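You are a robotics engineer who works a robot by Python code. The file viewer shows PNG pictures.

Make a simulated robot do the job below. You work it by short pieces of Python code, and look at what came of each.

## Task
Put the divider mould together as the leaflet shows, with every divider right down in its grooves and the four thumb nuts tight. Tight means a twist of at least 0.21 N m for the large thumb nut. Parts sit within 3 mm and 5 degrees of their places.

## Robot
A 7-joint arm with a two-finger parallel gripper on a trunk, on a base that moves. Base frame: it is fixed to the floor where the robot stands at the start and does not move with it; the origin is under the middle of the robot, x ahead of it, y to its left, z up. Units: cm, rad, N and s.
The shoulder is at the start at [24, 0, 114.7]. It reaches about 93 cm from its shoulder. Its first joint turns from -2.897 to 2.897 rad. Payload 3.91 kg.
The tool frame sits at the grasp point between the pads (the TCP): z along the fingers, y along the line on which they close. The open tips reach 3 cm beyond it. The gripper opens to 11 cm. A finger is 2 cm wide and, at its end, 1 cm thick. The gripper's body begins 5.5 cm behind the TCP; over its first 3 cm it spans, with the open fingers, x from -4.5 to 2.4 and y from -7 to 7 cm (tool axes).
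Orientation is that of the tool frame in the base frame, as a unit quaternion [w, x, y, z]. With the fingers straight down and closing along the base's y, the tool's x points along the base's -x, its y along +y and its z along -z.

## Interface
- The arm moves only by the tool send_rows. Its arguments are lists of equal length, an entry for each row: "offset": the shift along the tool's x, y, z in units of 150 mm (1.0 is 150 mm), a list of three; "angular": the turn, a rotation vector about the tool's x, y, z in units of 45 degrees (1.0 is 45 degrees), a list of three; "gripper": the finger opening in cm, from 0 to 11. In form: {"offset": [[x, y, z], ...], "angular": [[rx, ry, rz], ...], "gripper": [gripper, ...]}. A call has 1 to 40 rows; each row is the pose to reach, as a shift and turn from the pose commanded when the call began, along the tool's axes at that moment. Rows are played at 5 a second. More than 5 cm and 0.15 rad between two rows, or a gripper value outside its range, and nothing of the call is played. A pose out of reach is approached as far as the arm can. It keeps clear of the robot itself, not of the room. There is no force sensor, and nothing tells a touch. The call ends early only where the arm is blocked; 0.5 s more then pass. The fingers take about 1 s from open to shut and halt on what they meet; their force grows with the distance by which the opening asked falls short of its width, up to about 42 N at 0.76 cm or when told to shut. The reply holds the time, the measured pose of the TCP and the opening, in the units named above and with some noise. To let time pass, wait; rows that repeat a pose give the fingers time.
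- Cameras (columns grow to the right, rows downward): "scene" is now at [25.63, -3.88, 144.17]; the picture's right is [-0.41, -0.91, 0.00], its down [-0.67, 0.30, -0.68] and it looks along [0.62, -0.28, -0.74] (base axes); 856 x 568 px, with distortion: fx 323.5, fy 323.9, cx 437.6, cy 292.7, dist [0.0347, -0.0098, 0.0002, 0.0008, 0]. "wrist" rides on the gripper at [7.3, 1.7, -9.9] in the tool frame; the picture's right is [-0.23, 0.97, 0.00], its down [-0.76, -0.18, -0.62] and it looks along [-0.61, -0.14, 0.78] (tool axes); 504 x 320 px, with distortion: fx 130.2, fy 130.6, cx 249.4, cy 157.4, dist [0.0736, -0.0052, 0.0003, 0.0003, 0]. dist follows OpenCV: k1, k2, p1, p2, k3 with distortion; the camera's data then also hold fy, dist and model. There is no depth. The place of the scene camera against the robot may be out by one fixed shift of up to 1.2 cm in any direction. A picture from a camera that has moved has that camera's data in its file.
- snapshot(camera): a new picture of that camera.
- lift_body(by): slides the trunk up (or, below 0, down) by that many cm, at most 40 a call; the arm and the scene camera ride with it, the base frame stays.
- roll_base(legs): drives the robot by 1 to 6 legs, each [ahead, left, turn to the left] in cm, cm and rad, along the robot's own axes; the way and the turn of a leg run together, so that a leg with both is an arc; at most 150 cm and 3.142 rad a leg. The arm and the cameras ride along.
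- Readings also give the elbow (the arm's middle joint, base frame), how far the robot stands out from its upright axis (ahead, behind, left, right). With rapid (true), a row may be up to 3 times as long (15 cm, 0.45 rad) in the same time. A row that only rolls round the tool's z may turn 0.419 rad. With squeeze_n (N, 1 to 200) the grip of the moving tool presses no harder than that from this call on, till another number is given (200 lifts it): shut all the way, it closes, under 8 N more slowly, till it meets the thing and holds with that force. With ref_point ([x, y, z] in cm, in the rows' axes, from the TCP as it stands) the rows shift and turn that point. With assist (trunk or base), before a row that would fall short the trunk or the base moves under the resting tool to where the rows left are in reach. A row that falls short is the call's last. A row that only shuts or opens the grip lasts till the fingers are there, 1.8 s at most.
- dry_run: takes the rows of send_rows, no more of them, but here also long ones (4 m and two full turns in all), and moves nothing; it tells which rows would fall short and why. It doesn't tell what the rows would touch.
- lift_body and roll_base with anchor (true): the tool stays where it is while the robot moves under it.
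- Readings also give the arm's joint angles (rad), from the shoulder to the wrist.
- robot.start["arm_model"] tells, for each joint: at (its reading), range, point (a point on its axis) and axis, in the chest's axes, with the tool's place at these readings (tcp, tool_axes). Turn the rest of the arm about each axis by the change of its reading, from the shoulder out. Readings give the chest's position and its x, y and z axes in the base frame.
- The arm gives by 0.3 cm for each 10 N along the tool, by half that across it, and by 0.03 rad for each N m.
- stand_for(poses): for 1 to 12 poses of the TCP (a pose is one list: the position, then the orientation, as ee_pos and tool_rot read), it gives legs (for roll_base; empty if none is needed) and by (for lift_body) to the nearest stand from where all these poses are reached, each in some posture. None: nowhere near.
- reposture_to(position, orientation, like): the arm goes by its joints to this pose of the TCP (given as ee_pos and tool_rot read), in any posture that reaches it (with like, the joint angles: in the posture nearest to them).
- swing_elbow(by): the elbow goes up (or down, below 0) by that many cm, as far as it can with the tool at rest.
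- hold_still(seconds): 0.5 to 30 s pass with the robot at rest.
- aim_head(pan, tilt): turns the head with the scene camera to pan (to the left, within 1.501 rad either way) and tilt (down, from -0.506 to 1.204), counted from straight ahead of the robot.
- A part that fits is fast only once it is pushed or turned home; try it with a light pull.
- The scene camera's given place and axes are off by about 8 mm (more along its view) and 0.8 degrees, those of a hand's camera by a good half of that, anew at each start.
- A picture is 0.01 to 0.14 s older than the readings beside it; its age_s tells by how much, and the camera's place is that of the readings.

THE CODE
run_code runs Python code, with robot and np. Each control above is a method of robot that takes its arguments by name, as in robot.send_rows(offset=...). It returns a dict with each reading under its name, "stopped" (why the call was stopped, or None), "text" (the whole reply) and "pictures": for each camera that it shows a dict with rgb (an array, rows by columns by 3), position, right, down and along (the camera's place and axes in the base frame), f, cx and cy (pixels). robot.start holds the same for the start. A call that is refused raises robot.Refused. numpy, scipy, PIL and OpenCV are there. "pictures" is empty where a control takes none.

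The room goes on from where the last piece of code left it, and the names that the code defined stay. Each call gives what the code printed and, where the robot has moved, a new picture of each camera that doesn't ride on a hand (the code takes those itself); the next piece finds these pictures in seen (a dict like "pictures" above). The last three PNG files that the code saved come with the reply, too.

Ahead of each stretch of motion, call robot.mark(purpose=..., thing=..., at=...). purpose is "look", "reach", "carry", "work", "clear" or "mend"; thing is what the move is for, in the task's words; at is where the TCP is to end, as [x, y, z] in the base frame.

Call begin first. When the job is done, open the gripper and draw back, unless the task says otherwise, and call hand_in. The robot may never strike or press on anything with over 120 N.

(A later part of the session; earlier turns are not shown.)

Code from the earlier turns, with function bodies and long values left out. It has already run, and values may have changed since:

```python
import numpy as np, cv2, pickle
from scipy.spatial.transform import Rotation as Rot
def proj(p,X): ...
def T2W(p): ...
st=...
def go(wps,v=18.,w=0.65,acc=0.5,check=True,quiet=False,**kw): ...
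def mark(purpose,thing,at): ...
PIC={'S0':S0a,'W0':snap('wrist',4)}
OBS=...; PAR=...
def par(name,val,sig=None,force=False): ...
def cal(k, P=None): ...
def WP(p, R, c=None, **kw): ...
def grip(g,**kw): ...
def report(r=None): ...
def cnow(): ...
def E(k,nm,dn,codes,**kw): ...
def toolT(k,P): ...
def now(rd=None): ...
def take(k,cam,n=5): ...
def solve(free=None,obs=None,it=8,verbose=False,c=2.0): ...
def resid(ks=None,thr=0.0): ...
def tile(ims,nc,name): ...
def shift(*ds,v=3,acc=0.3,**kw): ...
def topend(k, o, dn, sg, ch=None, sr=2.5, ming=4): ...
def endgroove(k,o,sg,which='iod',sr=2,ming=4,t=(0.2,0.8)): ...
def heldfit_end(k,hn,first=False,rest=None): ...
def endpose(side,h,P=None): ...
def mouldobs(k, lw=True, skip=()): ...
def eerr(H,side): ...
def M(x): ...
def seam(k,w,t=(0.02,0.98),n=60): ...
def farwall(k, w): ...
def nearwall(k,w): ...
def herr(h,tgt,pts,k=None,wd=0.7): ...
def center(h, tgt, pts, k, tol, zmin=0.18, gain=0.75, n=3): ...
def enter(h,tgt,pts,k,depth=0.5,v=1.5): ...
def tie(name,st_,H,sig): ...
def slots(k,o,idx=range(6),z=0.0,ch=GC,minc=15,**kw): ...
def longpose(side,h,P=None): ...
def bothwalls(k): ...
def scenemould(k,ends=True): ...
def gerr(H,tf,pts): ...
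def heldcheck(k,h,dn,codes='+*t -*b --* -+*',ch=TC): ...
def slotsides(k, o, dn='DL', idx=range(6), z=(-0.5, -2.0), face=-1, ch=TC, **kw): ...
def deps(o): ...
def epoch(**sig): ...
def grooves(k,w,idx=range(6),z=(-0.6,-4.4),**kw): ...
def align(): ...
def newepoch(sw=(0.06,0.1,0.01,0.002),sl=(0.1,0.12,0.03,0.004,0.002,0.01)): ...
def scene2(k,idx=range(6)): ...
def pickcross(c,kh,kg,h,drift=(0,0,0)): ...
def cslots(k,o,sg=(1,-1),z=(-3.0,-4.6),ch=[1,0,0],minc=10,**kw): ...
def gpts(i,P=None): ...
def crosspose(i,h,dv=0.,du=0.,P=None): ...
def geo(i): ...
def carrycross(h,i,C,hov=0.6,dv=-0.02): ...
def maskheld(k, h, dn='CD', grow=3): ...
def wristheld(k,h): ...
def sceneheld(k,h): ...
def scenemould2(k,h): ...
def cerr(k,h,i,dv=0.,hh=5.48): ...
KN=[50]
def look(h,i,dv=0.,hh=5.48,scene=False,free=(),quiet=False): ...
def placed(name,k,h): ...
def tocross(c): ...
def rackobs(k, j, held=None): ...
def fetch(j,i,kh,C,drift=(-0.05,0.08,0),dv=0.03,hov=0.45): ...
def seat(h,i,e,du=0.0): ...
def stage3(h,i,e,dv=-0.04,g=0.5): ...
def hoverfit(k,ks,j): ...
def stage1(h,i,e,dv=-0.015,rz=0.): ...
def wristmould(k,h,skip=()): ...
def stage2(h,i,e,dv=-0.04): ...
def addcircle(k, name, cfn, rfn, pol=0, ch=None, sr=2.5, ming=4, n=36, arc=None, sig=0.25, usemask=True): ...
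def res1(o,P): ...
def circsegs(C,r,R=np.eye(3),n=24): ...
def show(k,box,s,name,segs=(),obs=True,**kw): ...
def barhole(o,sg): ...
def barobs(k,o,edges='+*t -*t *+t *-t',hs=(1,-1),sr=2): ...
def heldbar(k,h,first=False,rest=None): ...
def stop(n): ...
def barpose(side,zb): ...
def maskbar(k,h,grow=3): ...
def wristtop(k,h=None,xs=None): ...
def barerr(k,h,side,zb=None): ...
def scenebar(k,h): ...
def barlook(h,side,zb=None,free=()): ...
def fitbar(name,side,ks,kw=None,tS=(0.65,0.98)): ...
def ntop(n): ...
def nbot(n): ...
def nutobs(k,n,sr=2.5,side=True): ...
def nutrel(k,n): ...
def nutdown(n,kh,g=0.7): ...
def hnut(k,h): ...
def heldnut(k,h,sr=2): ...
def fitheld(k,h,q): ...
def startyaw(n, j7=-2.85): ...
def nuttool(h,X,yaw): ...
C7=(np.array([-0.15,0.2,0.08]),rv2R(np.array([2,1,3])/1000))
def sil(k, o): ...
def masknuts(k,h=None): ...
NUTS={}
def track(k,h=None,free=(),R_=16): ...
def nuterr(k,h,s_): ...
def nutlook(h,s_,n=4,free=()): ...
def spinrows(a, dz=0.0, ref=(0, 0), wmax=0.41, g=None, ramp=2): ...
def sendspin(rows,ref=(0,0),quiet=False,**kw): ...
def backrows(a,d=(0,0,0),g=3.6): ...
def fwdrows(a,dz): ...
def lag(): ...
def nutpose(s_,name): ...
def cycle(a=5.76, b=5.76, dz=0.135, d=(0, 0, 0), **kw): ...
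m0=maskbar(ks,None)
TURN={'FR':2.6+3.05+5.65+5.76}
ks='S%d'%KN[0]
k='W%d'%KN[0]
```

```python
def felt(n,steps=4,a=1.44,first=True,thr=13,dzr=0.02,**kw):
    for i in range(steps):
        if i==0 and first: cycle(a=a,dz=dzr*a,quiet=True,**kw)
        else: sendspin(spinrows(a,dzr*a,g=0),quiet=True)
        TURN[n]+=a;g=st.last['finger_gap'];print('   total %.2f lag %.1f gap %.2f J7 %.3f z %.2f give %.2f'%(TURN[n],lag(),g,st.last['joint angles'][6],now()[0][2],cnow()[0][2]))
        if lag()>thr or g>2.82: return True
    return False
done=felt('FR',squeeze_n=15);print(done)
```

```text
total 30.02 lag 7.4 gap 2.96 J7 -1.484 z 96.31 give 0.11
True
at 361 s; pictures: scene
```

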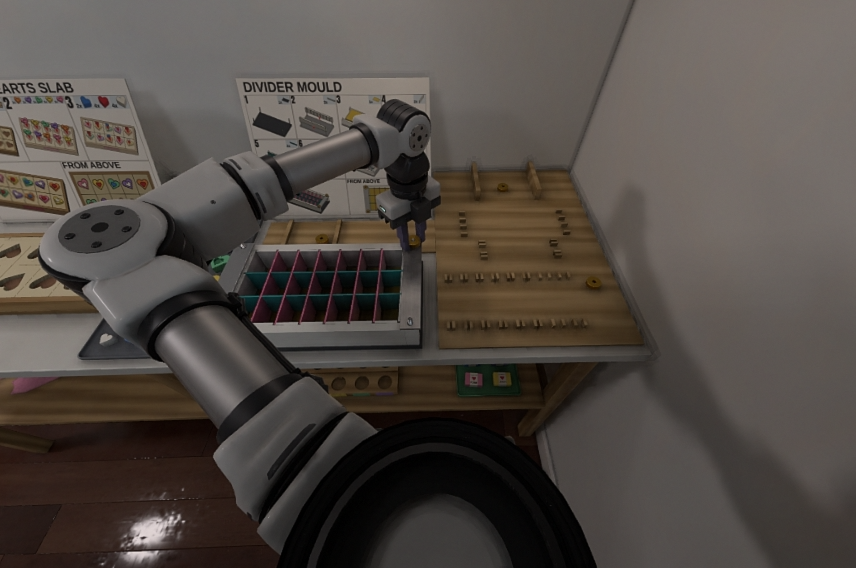

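```python
import inspect
report()
print(TURN,NUTS)
```

```text
t 360.9 tool [ 80.874 -10.294  96.314] yaw 37.88 [3.9 4.5] | act-cmd [-0.082  0.322  0.107] [5.9 5.5 7.4] dq [-3.1  3.8  0.6 -1.9 -3.7  6.9 -2. ] | gap 2.96 q [-0.962, 1.721, 1.599, 1.791, 1.429, 1.517, -1.484] cz 113.14 
{'FR': 30.02} {'sFR': array([ 80.748, -10.443,  94.911])}
at 361 s; pictures: none, as the robot has not moved
```

```python
KN[0]+=1;k='W%d'%KN[0];take(k,'wrist',5)
show(k,(170,90,340,230),6,'a.png')
for e in st.log[-8:]:
    p,R,r=e
    print(r['time'] if 'time' in r else '',r['finger_gap'],r['joint angles'][6],r['ee_pos'])
print(st.last.keys())
```

```text
 2.7 2.789 [76.65, -26.99, 96.52]
 2.7 2.791 [76.65, -26.98, 96.52]
 3.58 -2.796 [76.83, -27.09, 96.71]
 2.7 2.824 [76.82, -27.06, 96.61]
 2.7 2.824 [76.6, -26.98, 96.46]
 2.74 2.827 [76.88, -27.06, 96.28]
 2.75 2.826 [76.87, -27.13, 96.16]
 2.96 -1.484 [76.82, -26.99, 96.23]
dict_keys(['stopped', 'text', 't', 'ee_pos', 'tool_rot', 'finger_gap', 'joint angles', 'elbow', "joints allow a turn about the tool's z of", 'trunk travel left (down, up)', 'robot x, y, heading', 'stands out', 'chest position', 'chest axes', 'head pan, tilt', 'pictures', 'dc'])
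at 361 s; pictures: a.png
```

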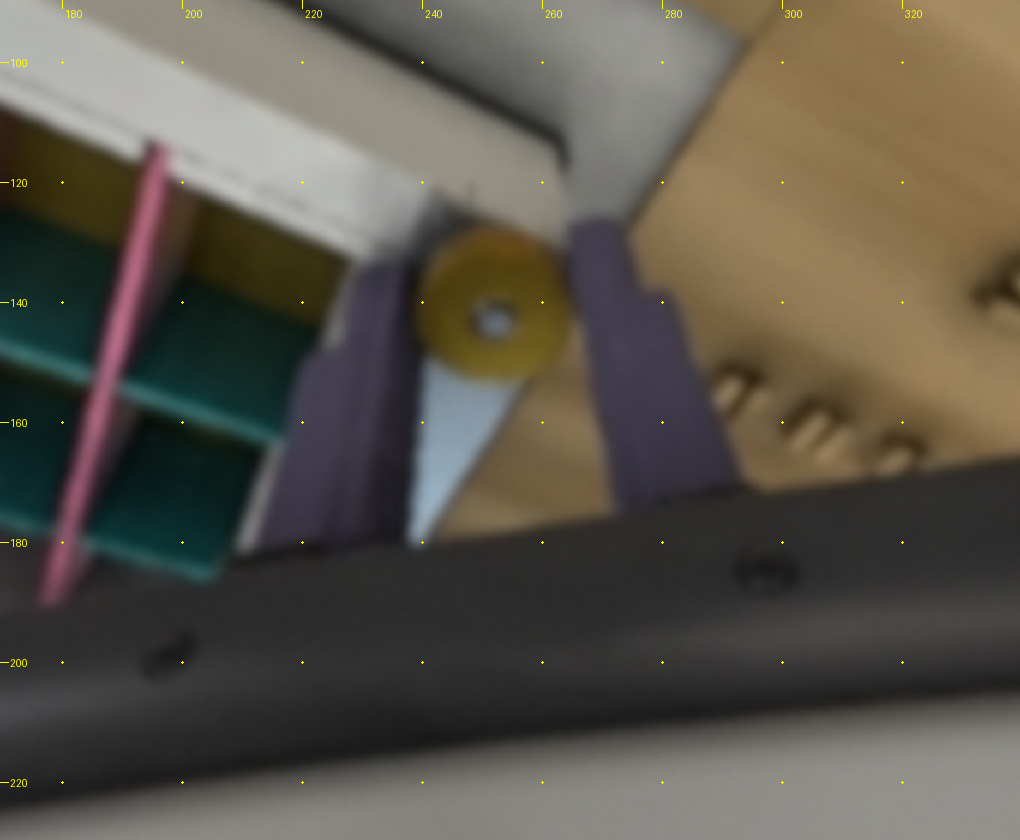

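```python
mark('work','thumb nut',T2W([80.75,-10.44,96.3]))
def step(n,a,dz=0.0,**kw):
    sendspin(spinrows(a,dz,g=0),quiet=True,**kw);TURN[n]+=a;g=st.last['finger_gap']
    print('   total %.2f lag %.1f gap %.2f J7 %.3f z %.2f give'%(TURN[n],lag(),g,st.last['joint angles'][6],now()[0][2]),cnow()[0].round(2))
step('FR',0.65,0.0,squeeze_n=20)
report()
```

```text
total 30.67 lag 10.0 gap 2.84 J7 -0.845 z 96.32 give [-0.15  0.18  0.11]
t 361.9 tool [ 80.802 -10.435  96.321] yaw 0.78 [ 0.9 -2.4] | act-cmd [-0.154  0.182  0.114] [ 2.8 -1.4 10. ] dq [ -6.1   3.1  -1.2   6.4  -0.1   0.8 -10.4] | gap 2.84 q [-0.965, 1.7, 1.581, 1.799, 1.449, 1.531, -0.845] cz 113.14
at 362 s; pictures: scene
```

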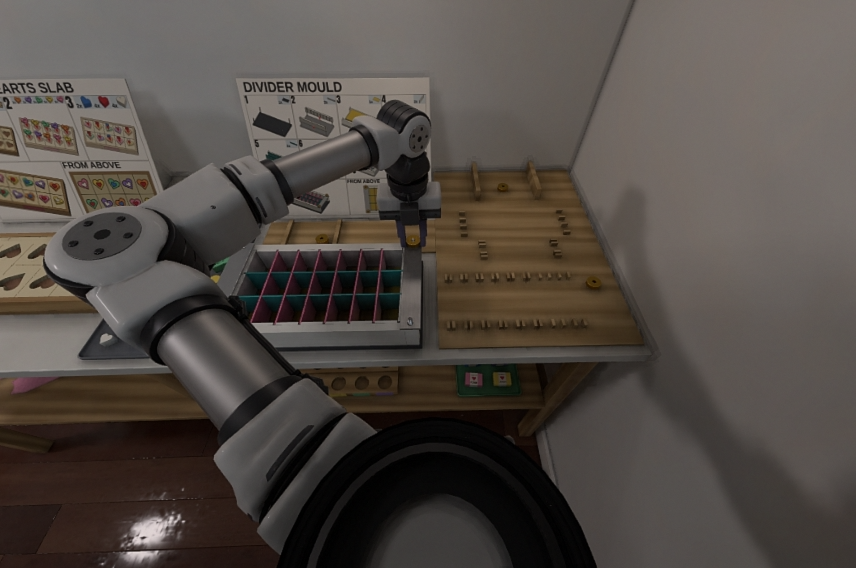

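```python
step('FR',0.4,0.0,squeeze_n=32)
report()
```

```text
total 31.07 lag 9.3 gap 2.90 J7 -0.447 z 96.29 give [-0.19  0.16  0.08]
t 362.6 tool [ 80.771 -10.459  96.289] yaw -22.17 [ 0.4 -1.3] | act-cmd [-0.186  0.157  0.083] [ 2.4 -0.3  9.3] dq [ -6.    2.4  -0.9   6.8  -0.6   1.2 -10.2] | gap 2.9 q [-0.965, 1.677, 1.562, 1.799, 1.466, 1.555, -0.447] cz 113.1
at 363 s; pictures: scene
```

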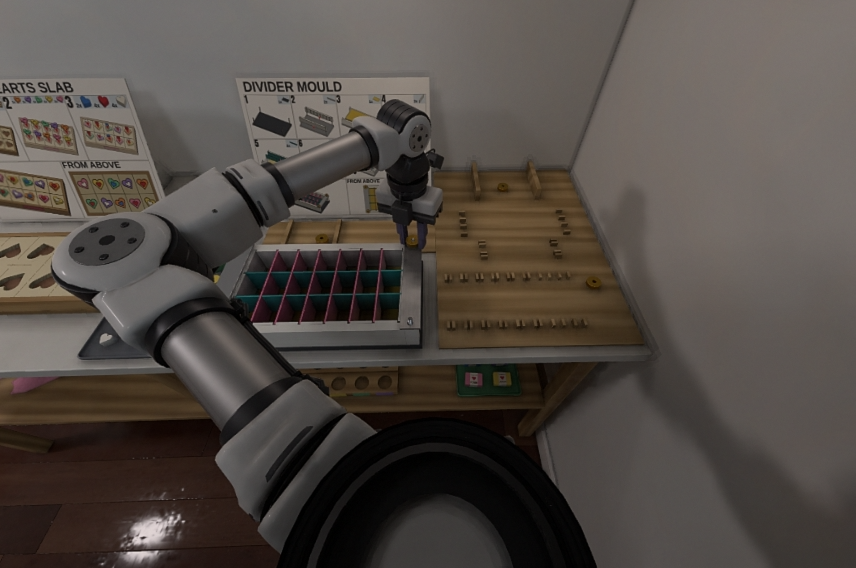

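```python
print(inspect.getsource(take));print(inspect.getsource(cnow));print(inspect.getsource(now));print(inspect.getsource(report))
for p,R,r in st.log[-16:]:
    o,Ra=now(r) if 'r' in inspect.signature(now).parameters else (None,None)
    e=Rot.from_matrix(R.T@Ra).as_rotvec()*1000 if Ra is not None else None
    print(r['t'],r['finger_gap'],r['joint angles'][6],np.round(r['ee_pos'],2),e)
```

```text
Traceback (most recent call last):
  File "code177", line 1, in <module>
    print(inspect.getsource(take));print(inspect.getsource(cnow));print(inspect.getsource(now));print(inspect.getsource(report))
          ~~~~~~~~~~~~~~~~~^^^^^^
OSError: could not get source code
at 363 s; pictures: none, as the robot has not moved
```

```python
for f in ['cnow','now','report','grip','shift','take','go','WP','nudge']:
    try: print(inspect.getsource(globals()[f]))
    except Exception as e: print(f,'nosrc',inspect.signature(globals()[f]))
def RT(r):
    q=r['tool_rot'];Rw=Rot.from_quat([q[1],q[2],q[3],q[0]]).as_matrix();return Rw
for p,R,r in st.log[-18:]:
    e=Rot.from_matrix(R@RT(r).T).as_rotvec()*1000
    print(r['t'],r['finger_gap'],r['joint angles'][6],np.round(r['ee_pos'],2),(np.array(r['ee_pos'])-p).round(2),e.round(1))
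```

```text
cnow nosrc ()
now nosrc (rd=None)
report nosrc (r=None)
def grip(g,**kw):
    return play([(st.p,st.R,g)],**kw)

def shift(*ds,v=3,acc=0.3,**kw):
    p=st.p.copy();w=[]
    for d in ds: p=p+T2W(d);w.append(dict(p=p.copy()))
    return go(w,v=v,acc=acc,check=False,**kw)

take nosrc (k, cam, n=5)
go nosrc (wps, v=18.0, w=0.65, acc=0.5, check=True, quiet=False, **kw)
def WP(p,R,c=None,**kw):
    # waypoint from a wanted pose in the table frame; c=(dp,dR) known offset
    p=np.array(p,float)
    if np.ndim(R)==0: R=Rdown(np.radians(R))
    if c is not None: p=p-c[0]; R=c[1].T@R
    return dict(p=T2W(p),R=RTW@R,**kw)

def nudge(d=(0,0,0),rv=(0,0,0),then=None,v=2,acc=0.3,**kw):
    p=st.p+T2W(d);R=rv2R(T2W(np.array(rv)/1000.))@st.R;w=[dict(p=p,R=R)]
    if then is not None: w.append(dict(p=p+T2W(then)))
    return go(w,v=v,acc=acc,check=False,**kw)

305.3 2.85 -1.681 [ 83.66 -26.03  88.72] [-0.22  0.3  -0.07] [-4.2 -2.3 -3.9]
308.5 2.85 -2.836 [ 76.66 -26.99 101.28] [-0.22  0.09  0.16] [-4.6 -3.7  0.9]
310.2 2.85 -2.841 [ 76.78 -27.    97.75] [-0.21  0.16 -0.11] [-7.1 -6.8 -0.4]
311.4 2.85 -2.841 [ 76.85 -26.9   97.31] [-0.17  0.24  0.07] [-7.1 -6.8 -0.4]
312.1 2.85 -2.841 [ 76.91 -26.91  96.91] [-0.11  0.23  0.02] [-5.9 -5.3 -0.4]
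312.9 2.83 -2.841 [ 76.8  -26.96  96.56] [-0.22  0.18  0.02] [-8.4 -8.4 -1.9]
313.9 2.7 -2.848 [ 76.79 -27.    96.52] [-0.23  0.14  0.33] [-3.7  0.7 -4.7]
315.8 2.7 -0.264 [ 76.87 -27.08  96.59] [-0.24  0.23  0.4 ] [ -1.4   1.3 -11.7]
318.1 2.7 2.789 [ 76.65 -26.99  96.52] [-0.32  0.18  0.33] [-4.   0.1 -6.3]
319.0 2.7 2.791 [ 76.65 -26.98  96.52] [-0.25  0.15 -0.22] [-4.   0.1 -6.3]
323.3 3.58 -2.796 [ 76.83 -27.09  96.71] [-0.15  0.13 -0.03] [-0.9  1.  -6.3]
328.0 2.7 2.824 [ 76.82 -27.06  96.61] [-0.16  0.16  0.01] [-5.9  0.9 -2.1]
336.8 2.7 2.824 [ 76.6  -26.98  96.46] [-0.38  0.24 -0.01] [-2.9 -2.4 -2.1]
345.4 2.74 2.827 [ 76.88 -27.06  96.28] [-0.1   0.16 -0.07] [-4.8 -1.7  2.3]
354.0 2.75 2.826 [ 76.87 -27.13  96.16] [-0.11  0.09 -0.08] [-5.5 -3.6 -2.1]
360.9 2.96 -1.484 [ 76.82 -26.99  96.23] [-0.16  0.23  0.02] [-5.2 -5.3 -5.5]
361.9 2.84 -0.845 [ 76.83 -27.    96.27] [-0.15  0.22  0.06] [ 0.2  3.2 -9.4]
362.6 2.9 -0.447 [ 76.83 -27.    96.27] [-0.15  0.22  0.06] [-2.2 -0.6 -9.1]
at 363 s; pictures: none, as the robot has not moved
```

```python
for i in range(4):
    r=robot.snapshot(camera='wrist')
    print({k_:v for k_,v in r.items() if k_ not in('pictures','text')})
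print([n for n in PAR if n.startswith('n') or n.startswith('hn')])
print(PAR['ND'])
```

```text
{'stopped': None, 'taken': ''}
{'stopped': None, 'taken': ''}
{'stopped': None, 'taken': ''}
{'stopped': None, 'taken': ''}
['nutC', 'nutB', 'nutA', 'nutD', 'nA', 'nB', 'nC', 'nD', 'hnB']
[1.457 0.41  1.35 ]
at 363 s; pictures: none, as the robot has not moved
```

```python
print(PAR['nB'],PAR['hnB'])
k=nutpose('sFR','nB')
KN[0]+=1;ks='S%d'%KN[0];take(ks,'scene',8)
c=proj(cal(ks),PAR['sFR']);print(c)
a=show(ks,(int(c[0])-25,int(c[1])-25,int(c[0])+25,int(c[1])+20),18,'b.png',obs=False,gain=1.8)
c=proj(cal(k),PAR['nB']);print(c)
a=show(k,(int(c[0])-30,int(c[1])-30,int(c[0])+30,int(c[1])+25),16,'a.png',obs=False,gain=1.4)
```

```text
[87.257 -8.087 86.986] [-0.132 -0.014  1.806]
   W130 nut top [87.288 -8.078 86.981] in tool [ 5.22  -4.775  9.335] tool-stud [-0.099 -0.108] lag 9.3
[412.444 238.65 ]
[207.675  85.784]
at 363 s; pictures: b.png, a.png
```

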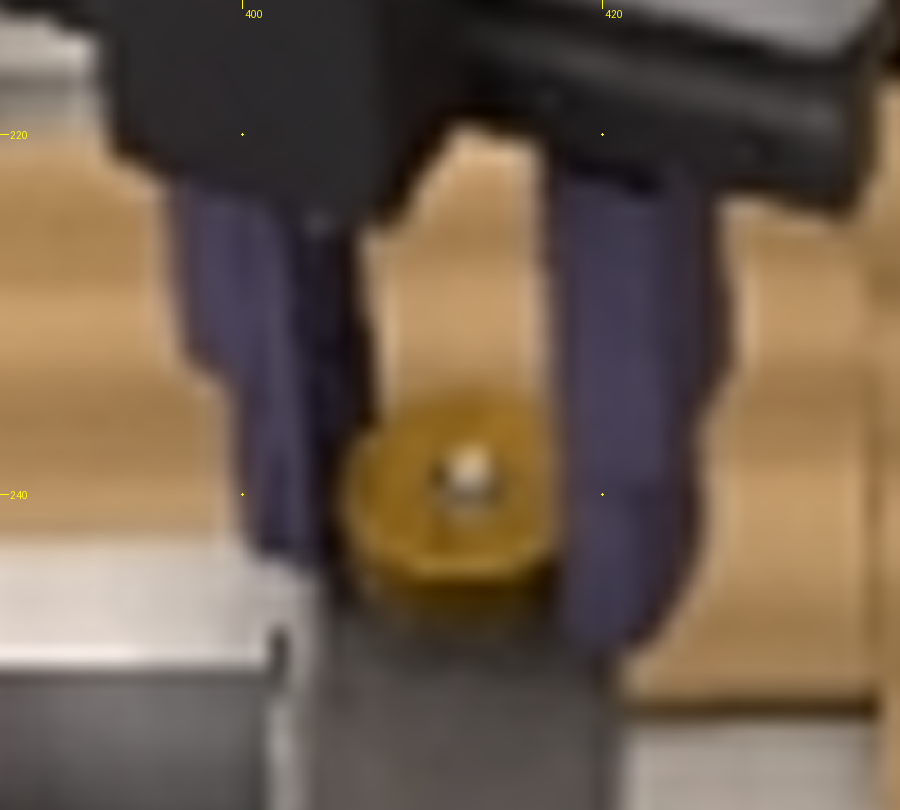

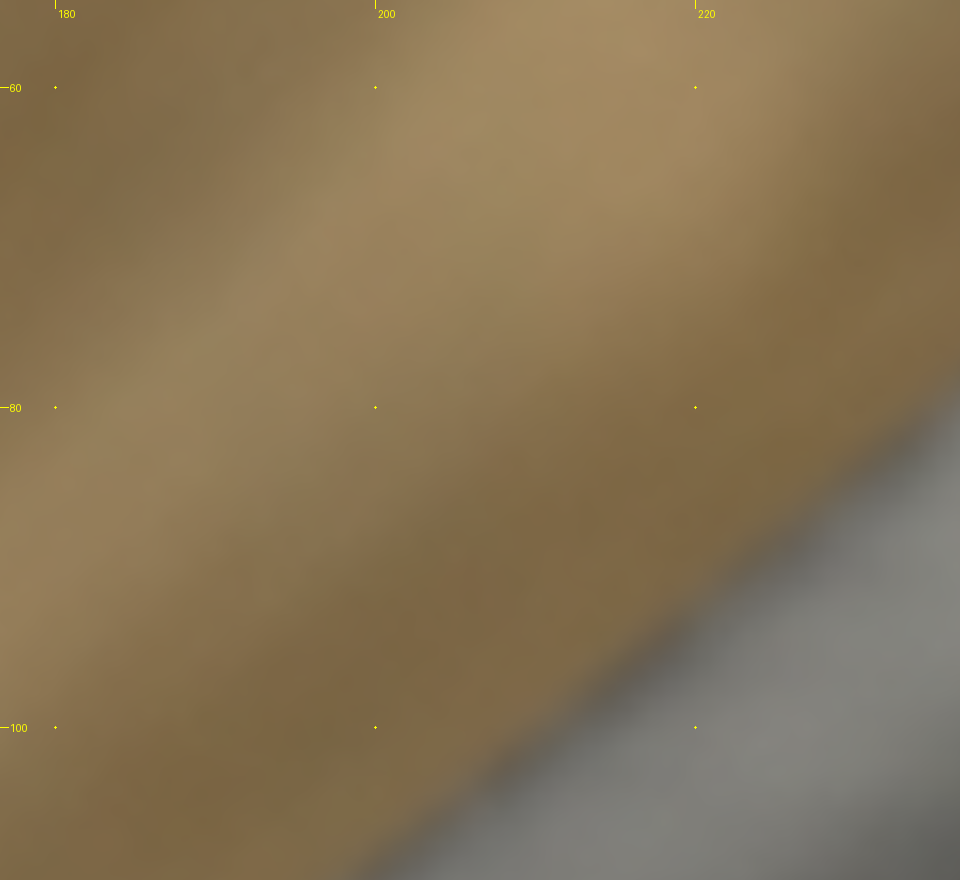

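```python
print([n for n in PAR if 'FR' in n],[PAR[n] for n in PAR if 'FR' in n])
NUTS['sFR']=np.array([80.748,-10.443,94.22])
OBS[:]=[o for o in OBS if not(o['k']=='W130' and 'nB' in str(o.get('name','')))]
def twist(n,a,**kw):
    j0=st.last['joint angles'][6]
    sendspin(dict(offset=[[0,0,0]],angular=[[0,0,a/(np.pi/4)]],gripper=[0.]),quiet=True,**kw);TURN[n]+=a
    print('   total %.2f lag %.1f gap %.2f dJ7 %.0f mrad z %.2f give'%(TURN[n],lag(),st.last['finger_gap'],1000*(st.last['joint angles'][6]-j0),now()[0][2]),cnow()[0].round(2),'t',st.last['t'])
twist('FR',0.05,squeeze_n=35)
```

```text
['sFR', 'tFR'] [array([ 80.747, -10.444,  94.547]), array([ 80.746, -10.445,  94.739])]
   total 31.12 lag 6.3 gap 2.86 dJ7 53 mrad z 96.27 give [-0.21  0.15  0.06] t 363.0
at 363 s; pictures: scene
```

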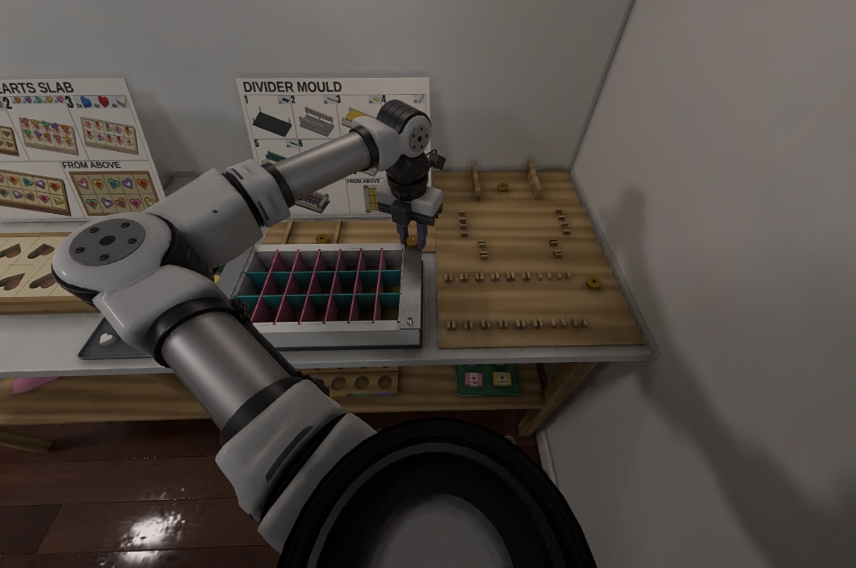

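```python
for i in range(3):
    twist('FR',0.27)
    if lag()>18: break
```

```text
total 31.39 lag 15.8 gap 2.73 dJ7 258 mrad z 96.25 give [-0.21  0.16  0.04] t 363.7
   total 31.66 lag 18.4 gap 2.84 dJ7 267 mrad z 96.26 give [-0.2   0.13  0.06] t 364.3
at 364 s; pictures: scene
```

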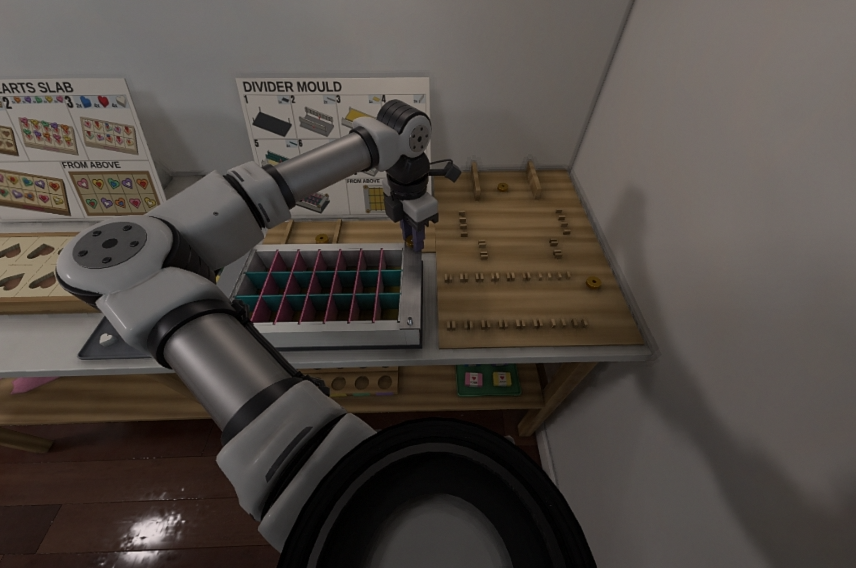

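```python
KN[0]+=1;ks='S%d'%KN[0];take(ks,'scene',6)
print(PAR['nA'],PAR['nC'],PAR['nD'],C7)
ims=[]
for n in('nA','nC','nD'):
    c=proj(cal(ks),PAR[n]);print(n,c)
    ims.append(show(ks,(int(c[0])-40,int(c[1])-30,int(c[0])+40,int(c[1])+25),7,None,segs=circsegs(PAR[n],1.45,np.eye(3)),obs=False,gain=1.7))
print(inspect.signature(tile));tile(ims,'a.png') if 'name' in inspect.signature(tile).parameters else None
print(startyaw('sFL'))
report()
```

```text
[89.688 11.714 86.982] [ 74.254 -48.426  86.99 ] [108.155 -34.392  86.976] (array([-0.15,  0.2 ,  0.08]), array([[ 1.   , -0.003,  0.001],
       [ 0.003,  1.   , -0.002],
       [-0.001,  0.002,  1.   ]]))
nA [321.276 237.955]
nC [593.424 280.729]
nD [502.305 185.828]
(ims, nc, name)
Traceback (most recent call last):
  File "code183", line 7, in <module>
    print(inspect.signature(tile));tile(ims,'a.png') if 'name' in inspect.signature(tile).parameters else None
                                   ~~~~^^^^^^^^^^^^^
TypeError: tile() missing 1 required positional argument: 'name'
at 364 s; pictures: none, as the robot has not moved
```

```python
tile(ims,2,'a.png')
print(startyaw('sFL'))
report()
```

```text
(np.float64(165.96377001974042), array([-1.239,  1.656,  1.553,  1.189,  1.499,  1.619,  1.015]))
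t 364.3 tool [ 80.76  -10.486  96.262] yaw -55.46 [ 1.1 -2.4] | act-cmd [-0.197  0.13   0.056] [ 3.1 -1.4 18.4] dq [ -5.9   2.6  -0.1   8.3   0.6   0.1 -20.8] | gap 2.84 q [-0.965, 1.665, 1.553, 1.801, 1.477, 1.566, 0.131] cz 113.09
at 364 s; pictures: a.png
```

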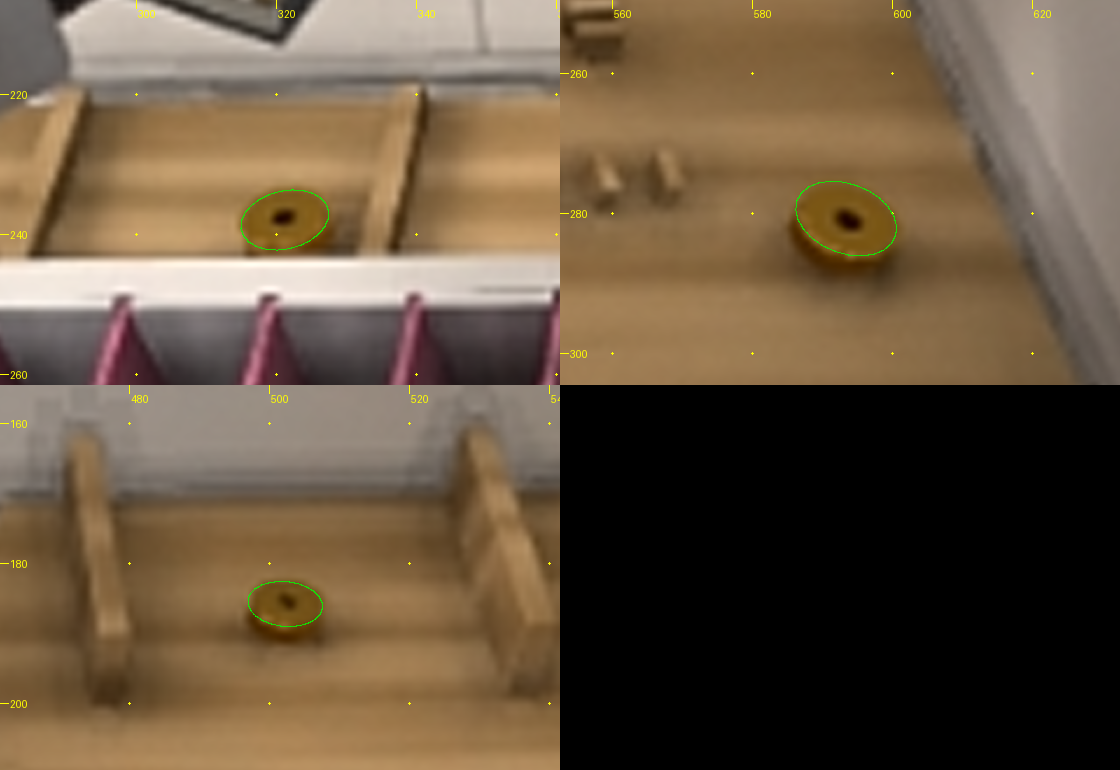

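```python
p0=now()[0];A=PAR['nA']
mark('clear','thumb nut',T2W([p0[0],p0[1],99.0]))
grip(4.0,quiet=True)
wps=[WP([p0[0],p0[1],98.6],-55.4,C7,g=4.5),WP([p0[0]+2,p0[1]+4,100],-25,C7),WP([A[0]-0.5,A[1]-3,98],62,C7),WP([A[0],A[1],94.5],90,C7),WP([A[0],A[1],91.0],90,C7,v=8)]
mark('reach','thumb nut',T2W([A[0],A[1],88.9]))
r=go(wps,v=14,w=0.72)
KN[0]+=1;kh='W%d'%KN[0];take(kh,'wrist',5)
par('nA',PAR['nA'],[0.3,0.3,0.03],force=True)
for it in range(2): print(nutobs(kh,'nA',sr=4-1.5*it));solve(free=['nA','d'+kh])
print(PAR['nA'],nutrel(kh,'nA'));resid([kh])
c=proj(cal(kh),PAR['nA']);show(kh,(int(c[0])-60,int(c[1])-45,int(c[0])+60,int(c[1])+50),8,'a.png')
```

```text
t 370.2 tool [89.612 11.721 90.989] yaw 90.02 [-0.5  1.4] | act-cmd [-0.226  0.207  0.069] [1.5 2.4 3.4] dq [-6.3  2.1  0.5  5.7 -0.4  2.3 -2.6] | gap 4.45 q [-0.976, 1.641, 1.724, 1.155, 1.443, 1.461, -1.738] cz 113.11 
[18, 10, 16]
[18, 11, 16]
[89.789 11.843 86.982] [0.128 0.185 4.006]
W133 nArim[0.] nArim2[0.] nAhole[-0.09]
at 370 s; pictures: scene, a.png
```

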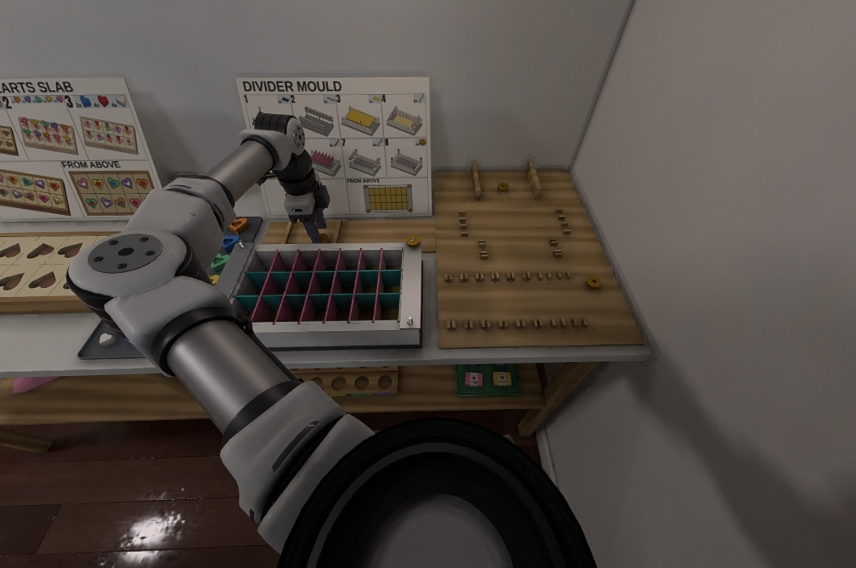

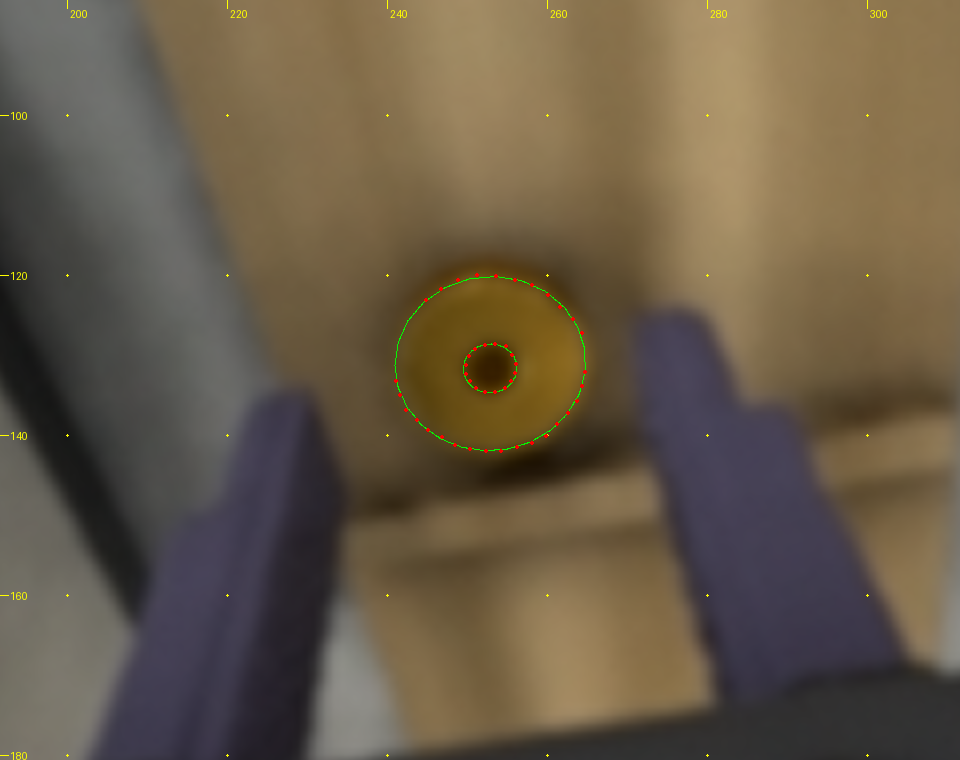

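```python
k,q=nutdown('nA',kh)
if abs(q[0])<0.2 and abs(q[1])<0.3:
    grip(0,squeeze_n=25)
    KN[0]+=1;k='W%d'%KN[0];take(k,'wrist',5)
    fitheld(k,'hnA',q)
    show(k,(205,95,305,185),9,'a.png')
print(startyaw('sFL'))
```

```text
W134 nut in tool [0.    0.041 1.888]
t 372.5 tool [89.71 11.82 88.84] yaw 90.06 [1.9 1.5] | act-cmd [-0.253  0.218  0.007] [3.9 2.5 4.1] dq [-6.9  2.1  2.2  8.   1.7  1.1 -5.2] | gap 2.89 q [-0.969, 1.613, 1.744, 1.143, 1.461, 1.433, -1.735] cz 113.11 
hnA [0.016 0.009 1.888]
W135 hnArim[0.11] hnAhole[-0.12]
(np.float64(166.55310140490306), array([-1.235,  1.733,  1.665,  1.188,  1.385,  1.545, -1.515]))
at 373 s; pictures: scene, a.png
```

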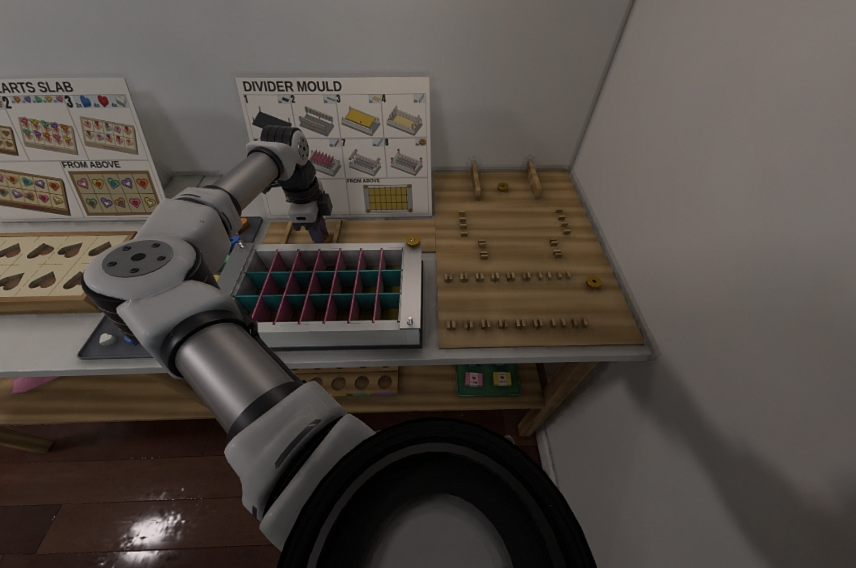

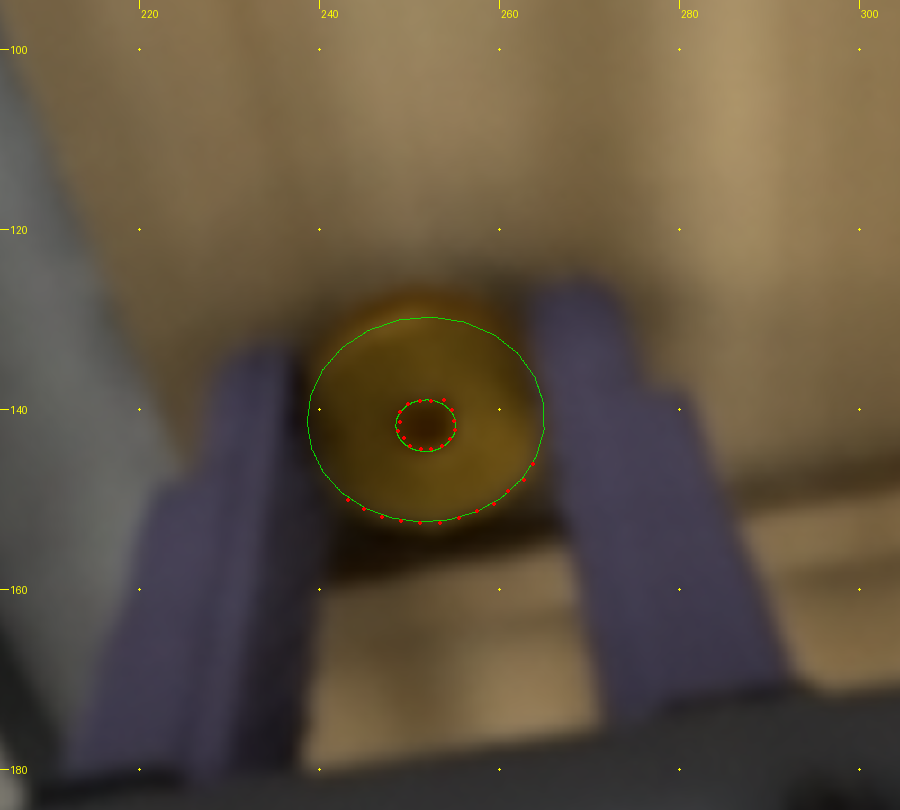

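```python
ys=166.5
p,R=nuttool('hnA',PAR['sFL']+[0,0,0.5],ys);p0=now()[0]
C8=(np.array([-0.2,0.2,0.1]),C7[1])
mark('carry','thumb nut',T2W(p-[0,0,1.5]))
wps=[WP([p0[0],p0[1],92.5],90,C8),WP([p0[0]-1.5,p0[1]+2.5,98.0],112,C8),WP([p[0]+1.5,p[1]-2.2,99.9],155,C8),WP(p+[0,0,1.2],ys,C8),WP(p,ys,C8,v=4)]
r=go(wps,v=13,w=0.7)
k,e=nutlook('hnA','sFL')
resid([k])
show(k,(130,40,370,220),4,'a.png',segs=circsegs(PAR['sFL'],0.3,np.eye(3)))
```

```text
t 375.9 tool [81.303 24.29  98.338] yaw 166.64 [0.2 3.5] | act-cmd [-0.346  0.146  0.152] [2.2 4.5 5.5] dq [-7.5  4.2  0.2  7.3 -1.2  4.2 -5. ] | gap 2.87 q [-1.236, 1.77, 1.703, 1.194, 1.337, 1.527, -2.848] cz 113.11 
   W136 nut bottom - stud tip [-0.253 -0.026  0.614] dW [-0.094  0.029  0.061] give z 0.15
W136 wf-*t[-0.14] wf+*t[-0.18] wfseam[0.3] lf+*t[-0.03] ln-*t[0.12] x4-*t[-0.04] x5-*t[-0.04] bL-*t[0.06]
at 376 s; pictures: scene, a.png
```

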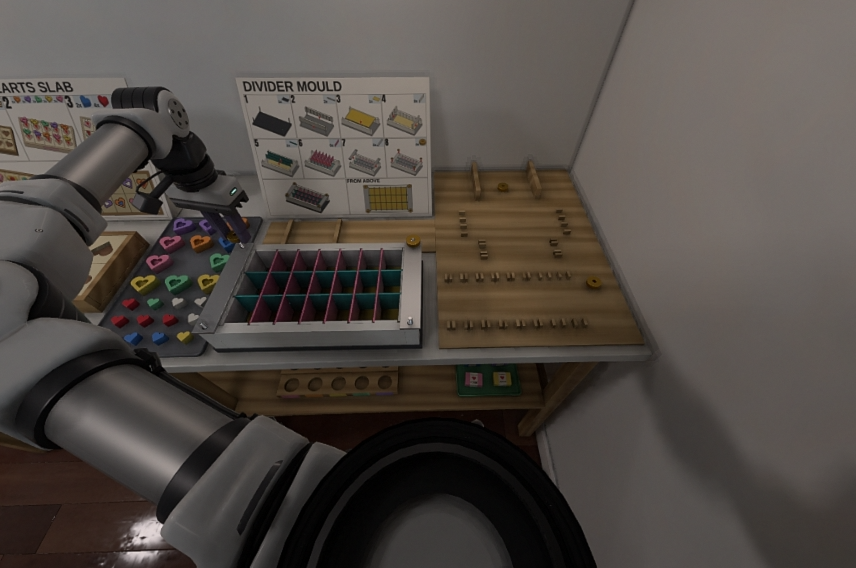

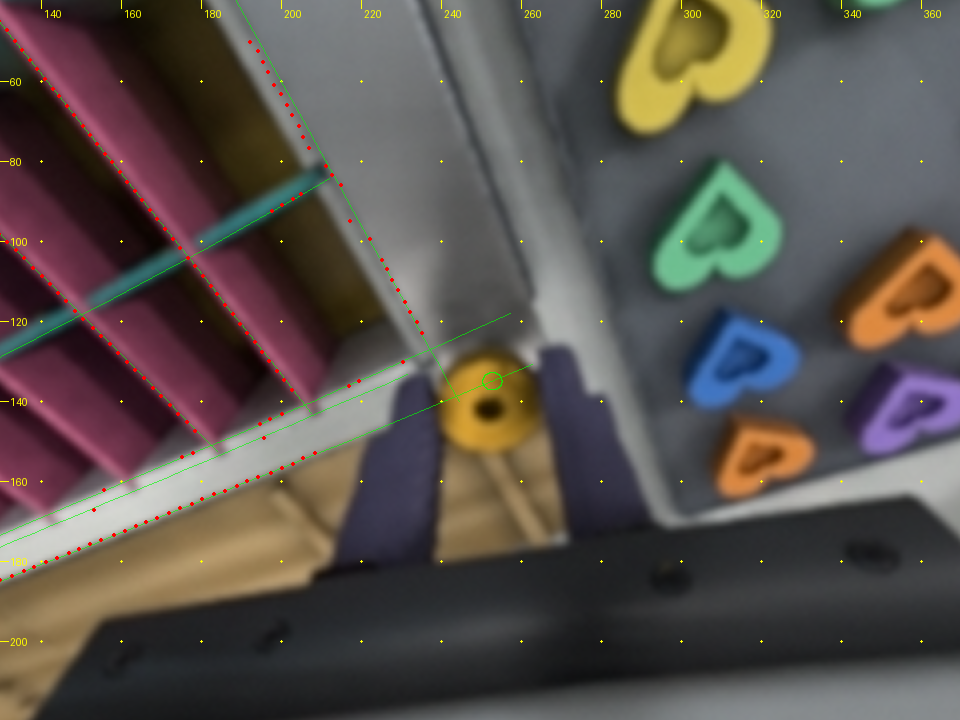

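```python
shift([0.19,0.02,-0.2],[0,0,-0.25],v=2.5)
k,e=nutlook('hnA','sFL')
resid([k])
KN[0]+=1;ks='S%d'%KN[0];take(ks,'scene',8)
c=proj(cal(ks),PAR['sFL']);print(c)
C,Rn=hnut(k,'hnA')(PAR)
a=show(ks,(int(c[0])-25,int(c[1])-28,int(c[0])+25,int(c[1])+17),18,'b.png',segs=circsegs(PAR['sFL'],0.3,np.eye(3))+circsegs(PAR['sFL']-[0,0,1.68],0.4,np.eye(3))+circsegs(C,1.45,np.eye(3)),obs=False,gain=1.8)
```

```text
t 376.8 tool [81.489 24.314 97.838] yaw 166.74 [-0.6  4.6] | act-cmd [-0.349  0.15   0.102] [1.4 5.6 7.2] dq [-6.9  3.5  0.8  6.2 -1.5  4.7 -6.2] | gap 2.87 q [-1.229, 1.763, 1.709, 1.185, 1.34, 1.522, -2.847] cz 113.11 
   W137 nut bottom - stud tip [-0.037 -0.013  0.144] dW [-0.061  0.02   0.092] give z 0.10
W137 wf-*t[-0.21] wf+*t[-0.1] wfseam[0.13] lf+*t[0.21] ln-*t[0.1] x4-*t[-0.08] x5-*t[-0.01] bL-*t[0.1]
[239.235 240.464]
at 377 s; pictures: scene, b.png
```

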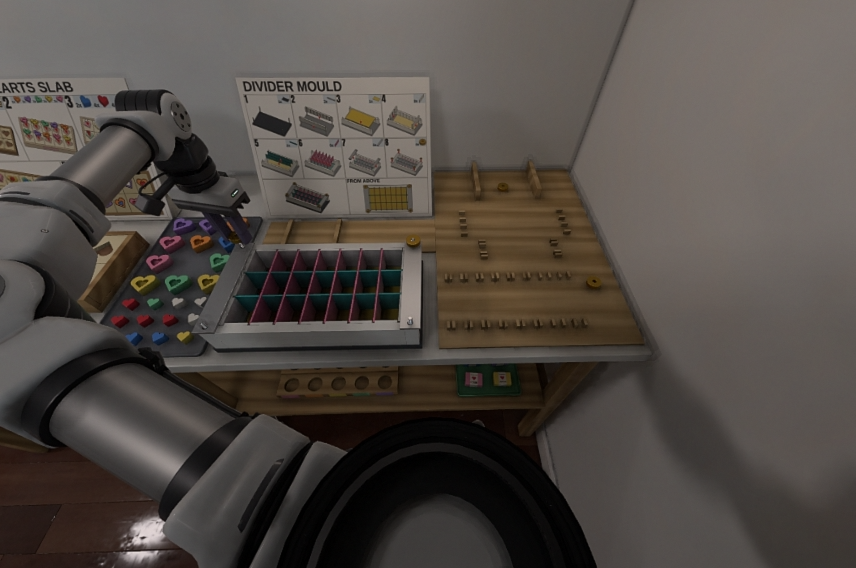

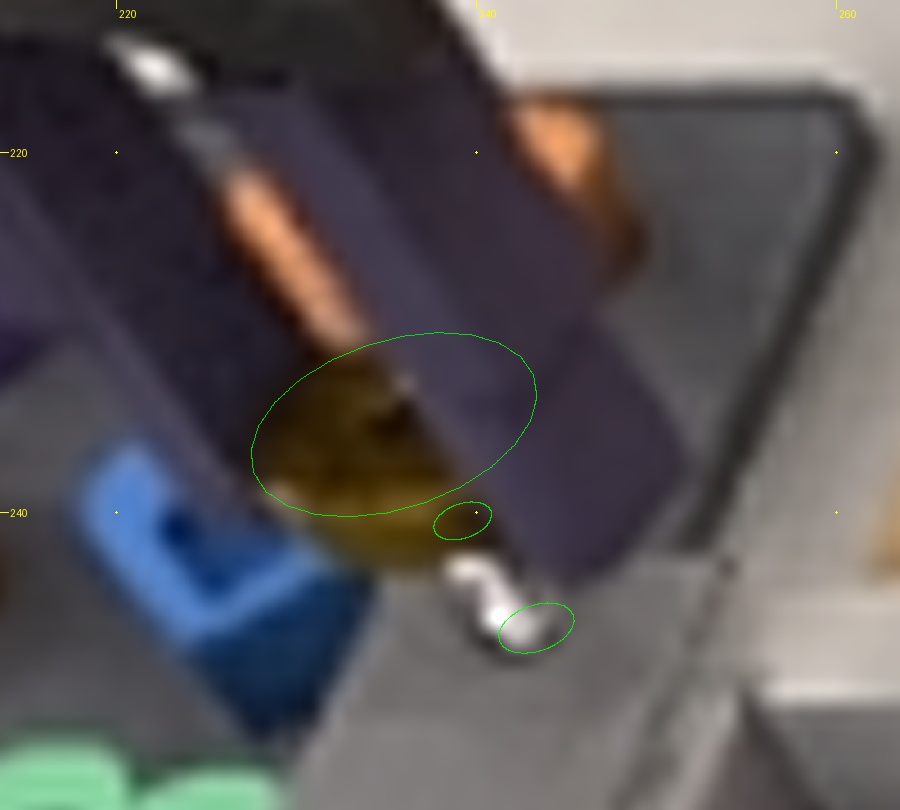

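```python
shift([0.0,0.0,-0.6],v=2)
k,e=nutlook('hnA','sFL')
if cnow()[0][2]<0.27:
    shift([0.0,0.0,-0.75],v=2)
    k,e=nutlook('hnA','sFL')
heldnut(k,'hnA');resid([k])
show(k,(205,95,305,185),9,'a.png')
```

```text
t 377.8 tool [81.528 24.327 97.262] yaw 166.61 [0.8 1.8] | act-cmd [-0.311  0.163  0.127] [2.8 2.8 4.9] dq [-7.5  3.7  0.3  7.5 -0.1  2.2 -4.7] | gap 2.87 q [-1.23, 1.756, 1.714, 1.189, 1.346, 1.511, -2.847] cz 113.12 
   W139 nut bottom - stud tip [-0.064  0.03  -0.466] dW [-0.135  0.044  0.058] give z 0.13
t 378.7 tool [81.51  24.333 96.739] yaw 166.64 [1.3 2.1] | act-cmd [-0.329  0.169  0.354] [3.3 3.1 5.5] dq [-7.8  6.9 -1.4  7.4 -1.9  5.3 -5. ] | gap 2.87 q [-1.229, 1.749, 1.719, 1.189, 1.351, 1.504, -2.848] cz 113.13 
   W140 nut bottom - stud tip [-0.022 -0.009 -0.958] dW [-0.075 -0.002  0.088] give z 0.35
W140 wf-*t[-0.16] wf+*t[-0.11] wfseam[0.27] lf+*t[-0.04] ln-*t[0.14] x4-*t[-0.03] x5-*t[-0.04] bL-*t[0.08] hnArim[-0.47] hnAhole[0.85]
at 379 s; pictures: scene, a.png
```

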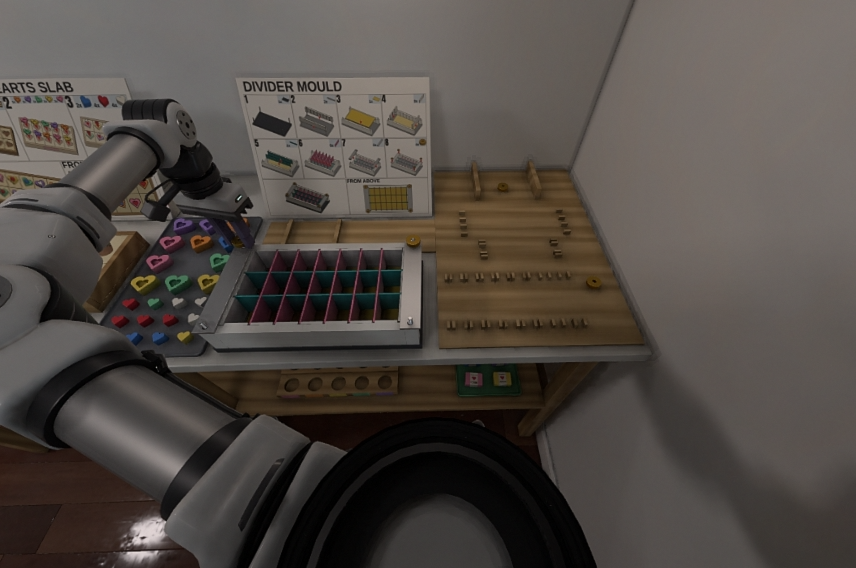

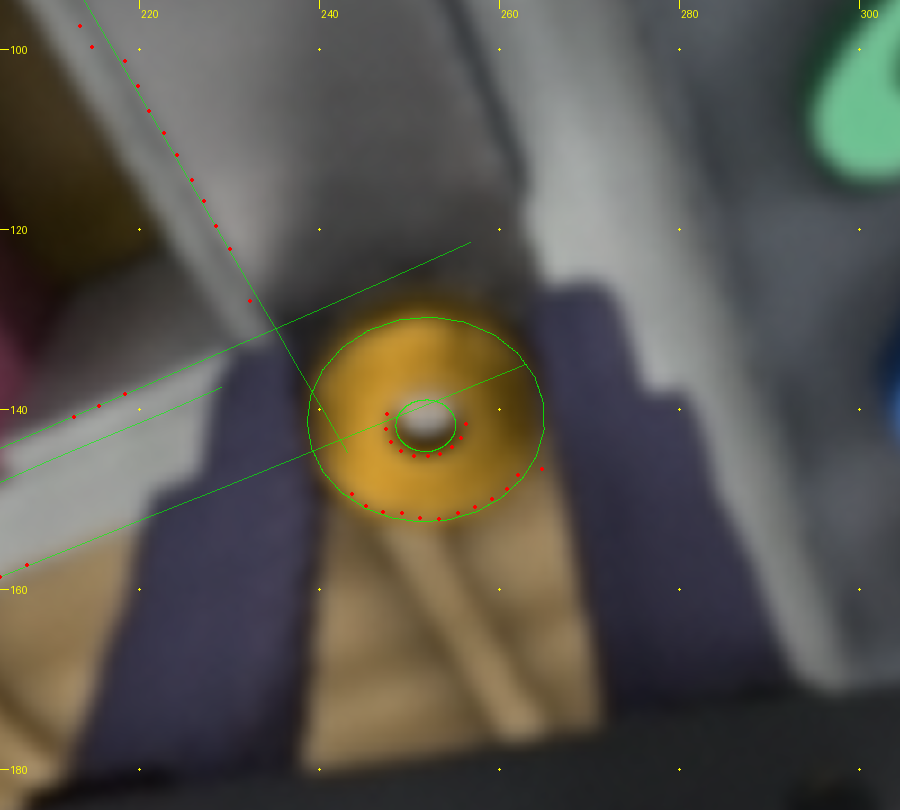

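```python
OBS[:]=[o for o in OBS if not(o['k']==k and o['kind']=='o')]
mark('work','thumb nut',T2W(PAR['sFL']+[0,0,2.0]))
TURN['FL']=0.
sendspin(spinrows(5.68,0.04,g=0));TURN['FL']+=5.68
z0=now()[0][2]
shift([0,0,0.52],v=2.5)
print('rise',now()[0][2]-z0)
k,e=nutlook('hnA','sFL')
show(k,(205,95,305,185),9,'a.png',segs=circsegs(hnut(k,'hnA')(PAR)[0],1.45,np.eye(3)))
```

```text
t 382.4 tool [81.499 24.335 96.605] yaw -159.29 [1.7 4.2] | act-cmd [-0.34   0.171  0.26 ] [ 3.7  5.2 -3.1] dq [-6.9  5.1 -0.2  6.6 -1.   6.6  3.4] | gap 2.87 q [-1.236, 1.649, 1.573, 1.189, 1.499, 1.602, 2.826] cz 113.12 
t 383.1 tool [81.548 24.352 96.663] yaw -158.89 [1.6 5.6] | act-cmd [-0.29   0.188 -0.203] [3.6 6.6 3.8] dq [-4.7 -0.6  4.5  3.9  2.7  1.8 -2.6] | gap 2.87 q [-1.237, 1.651, 1.573, 1.192, 1.497, 1.604, 2.817] cz 113.09 
rise 0.05739832677328138
   W141 nut bottom - stud tip [ 0.    -0.036 -1.111] dW [-0.076 -0.039  0.012] give z -0.20
at 383 s; pictures: scene, a.png
```

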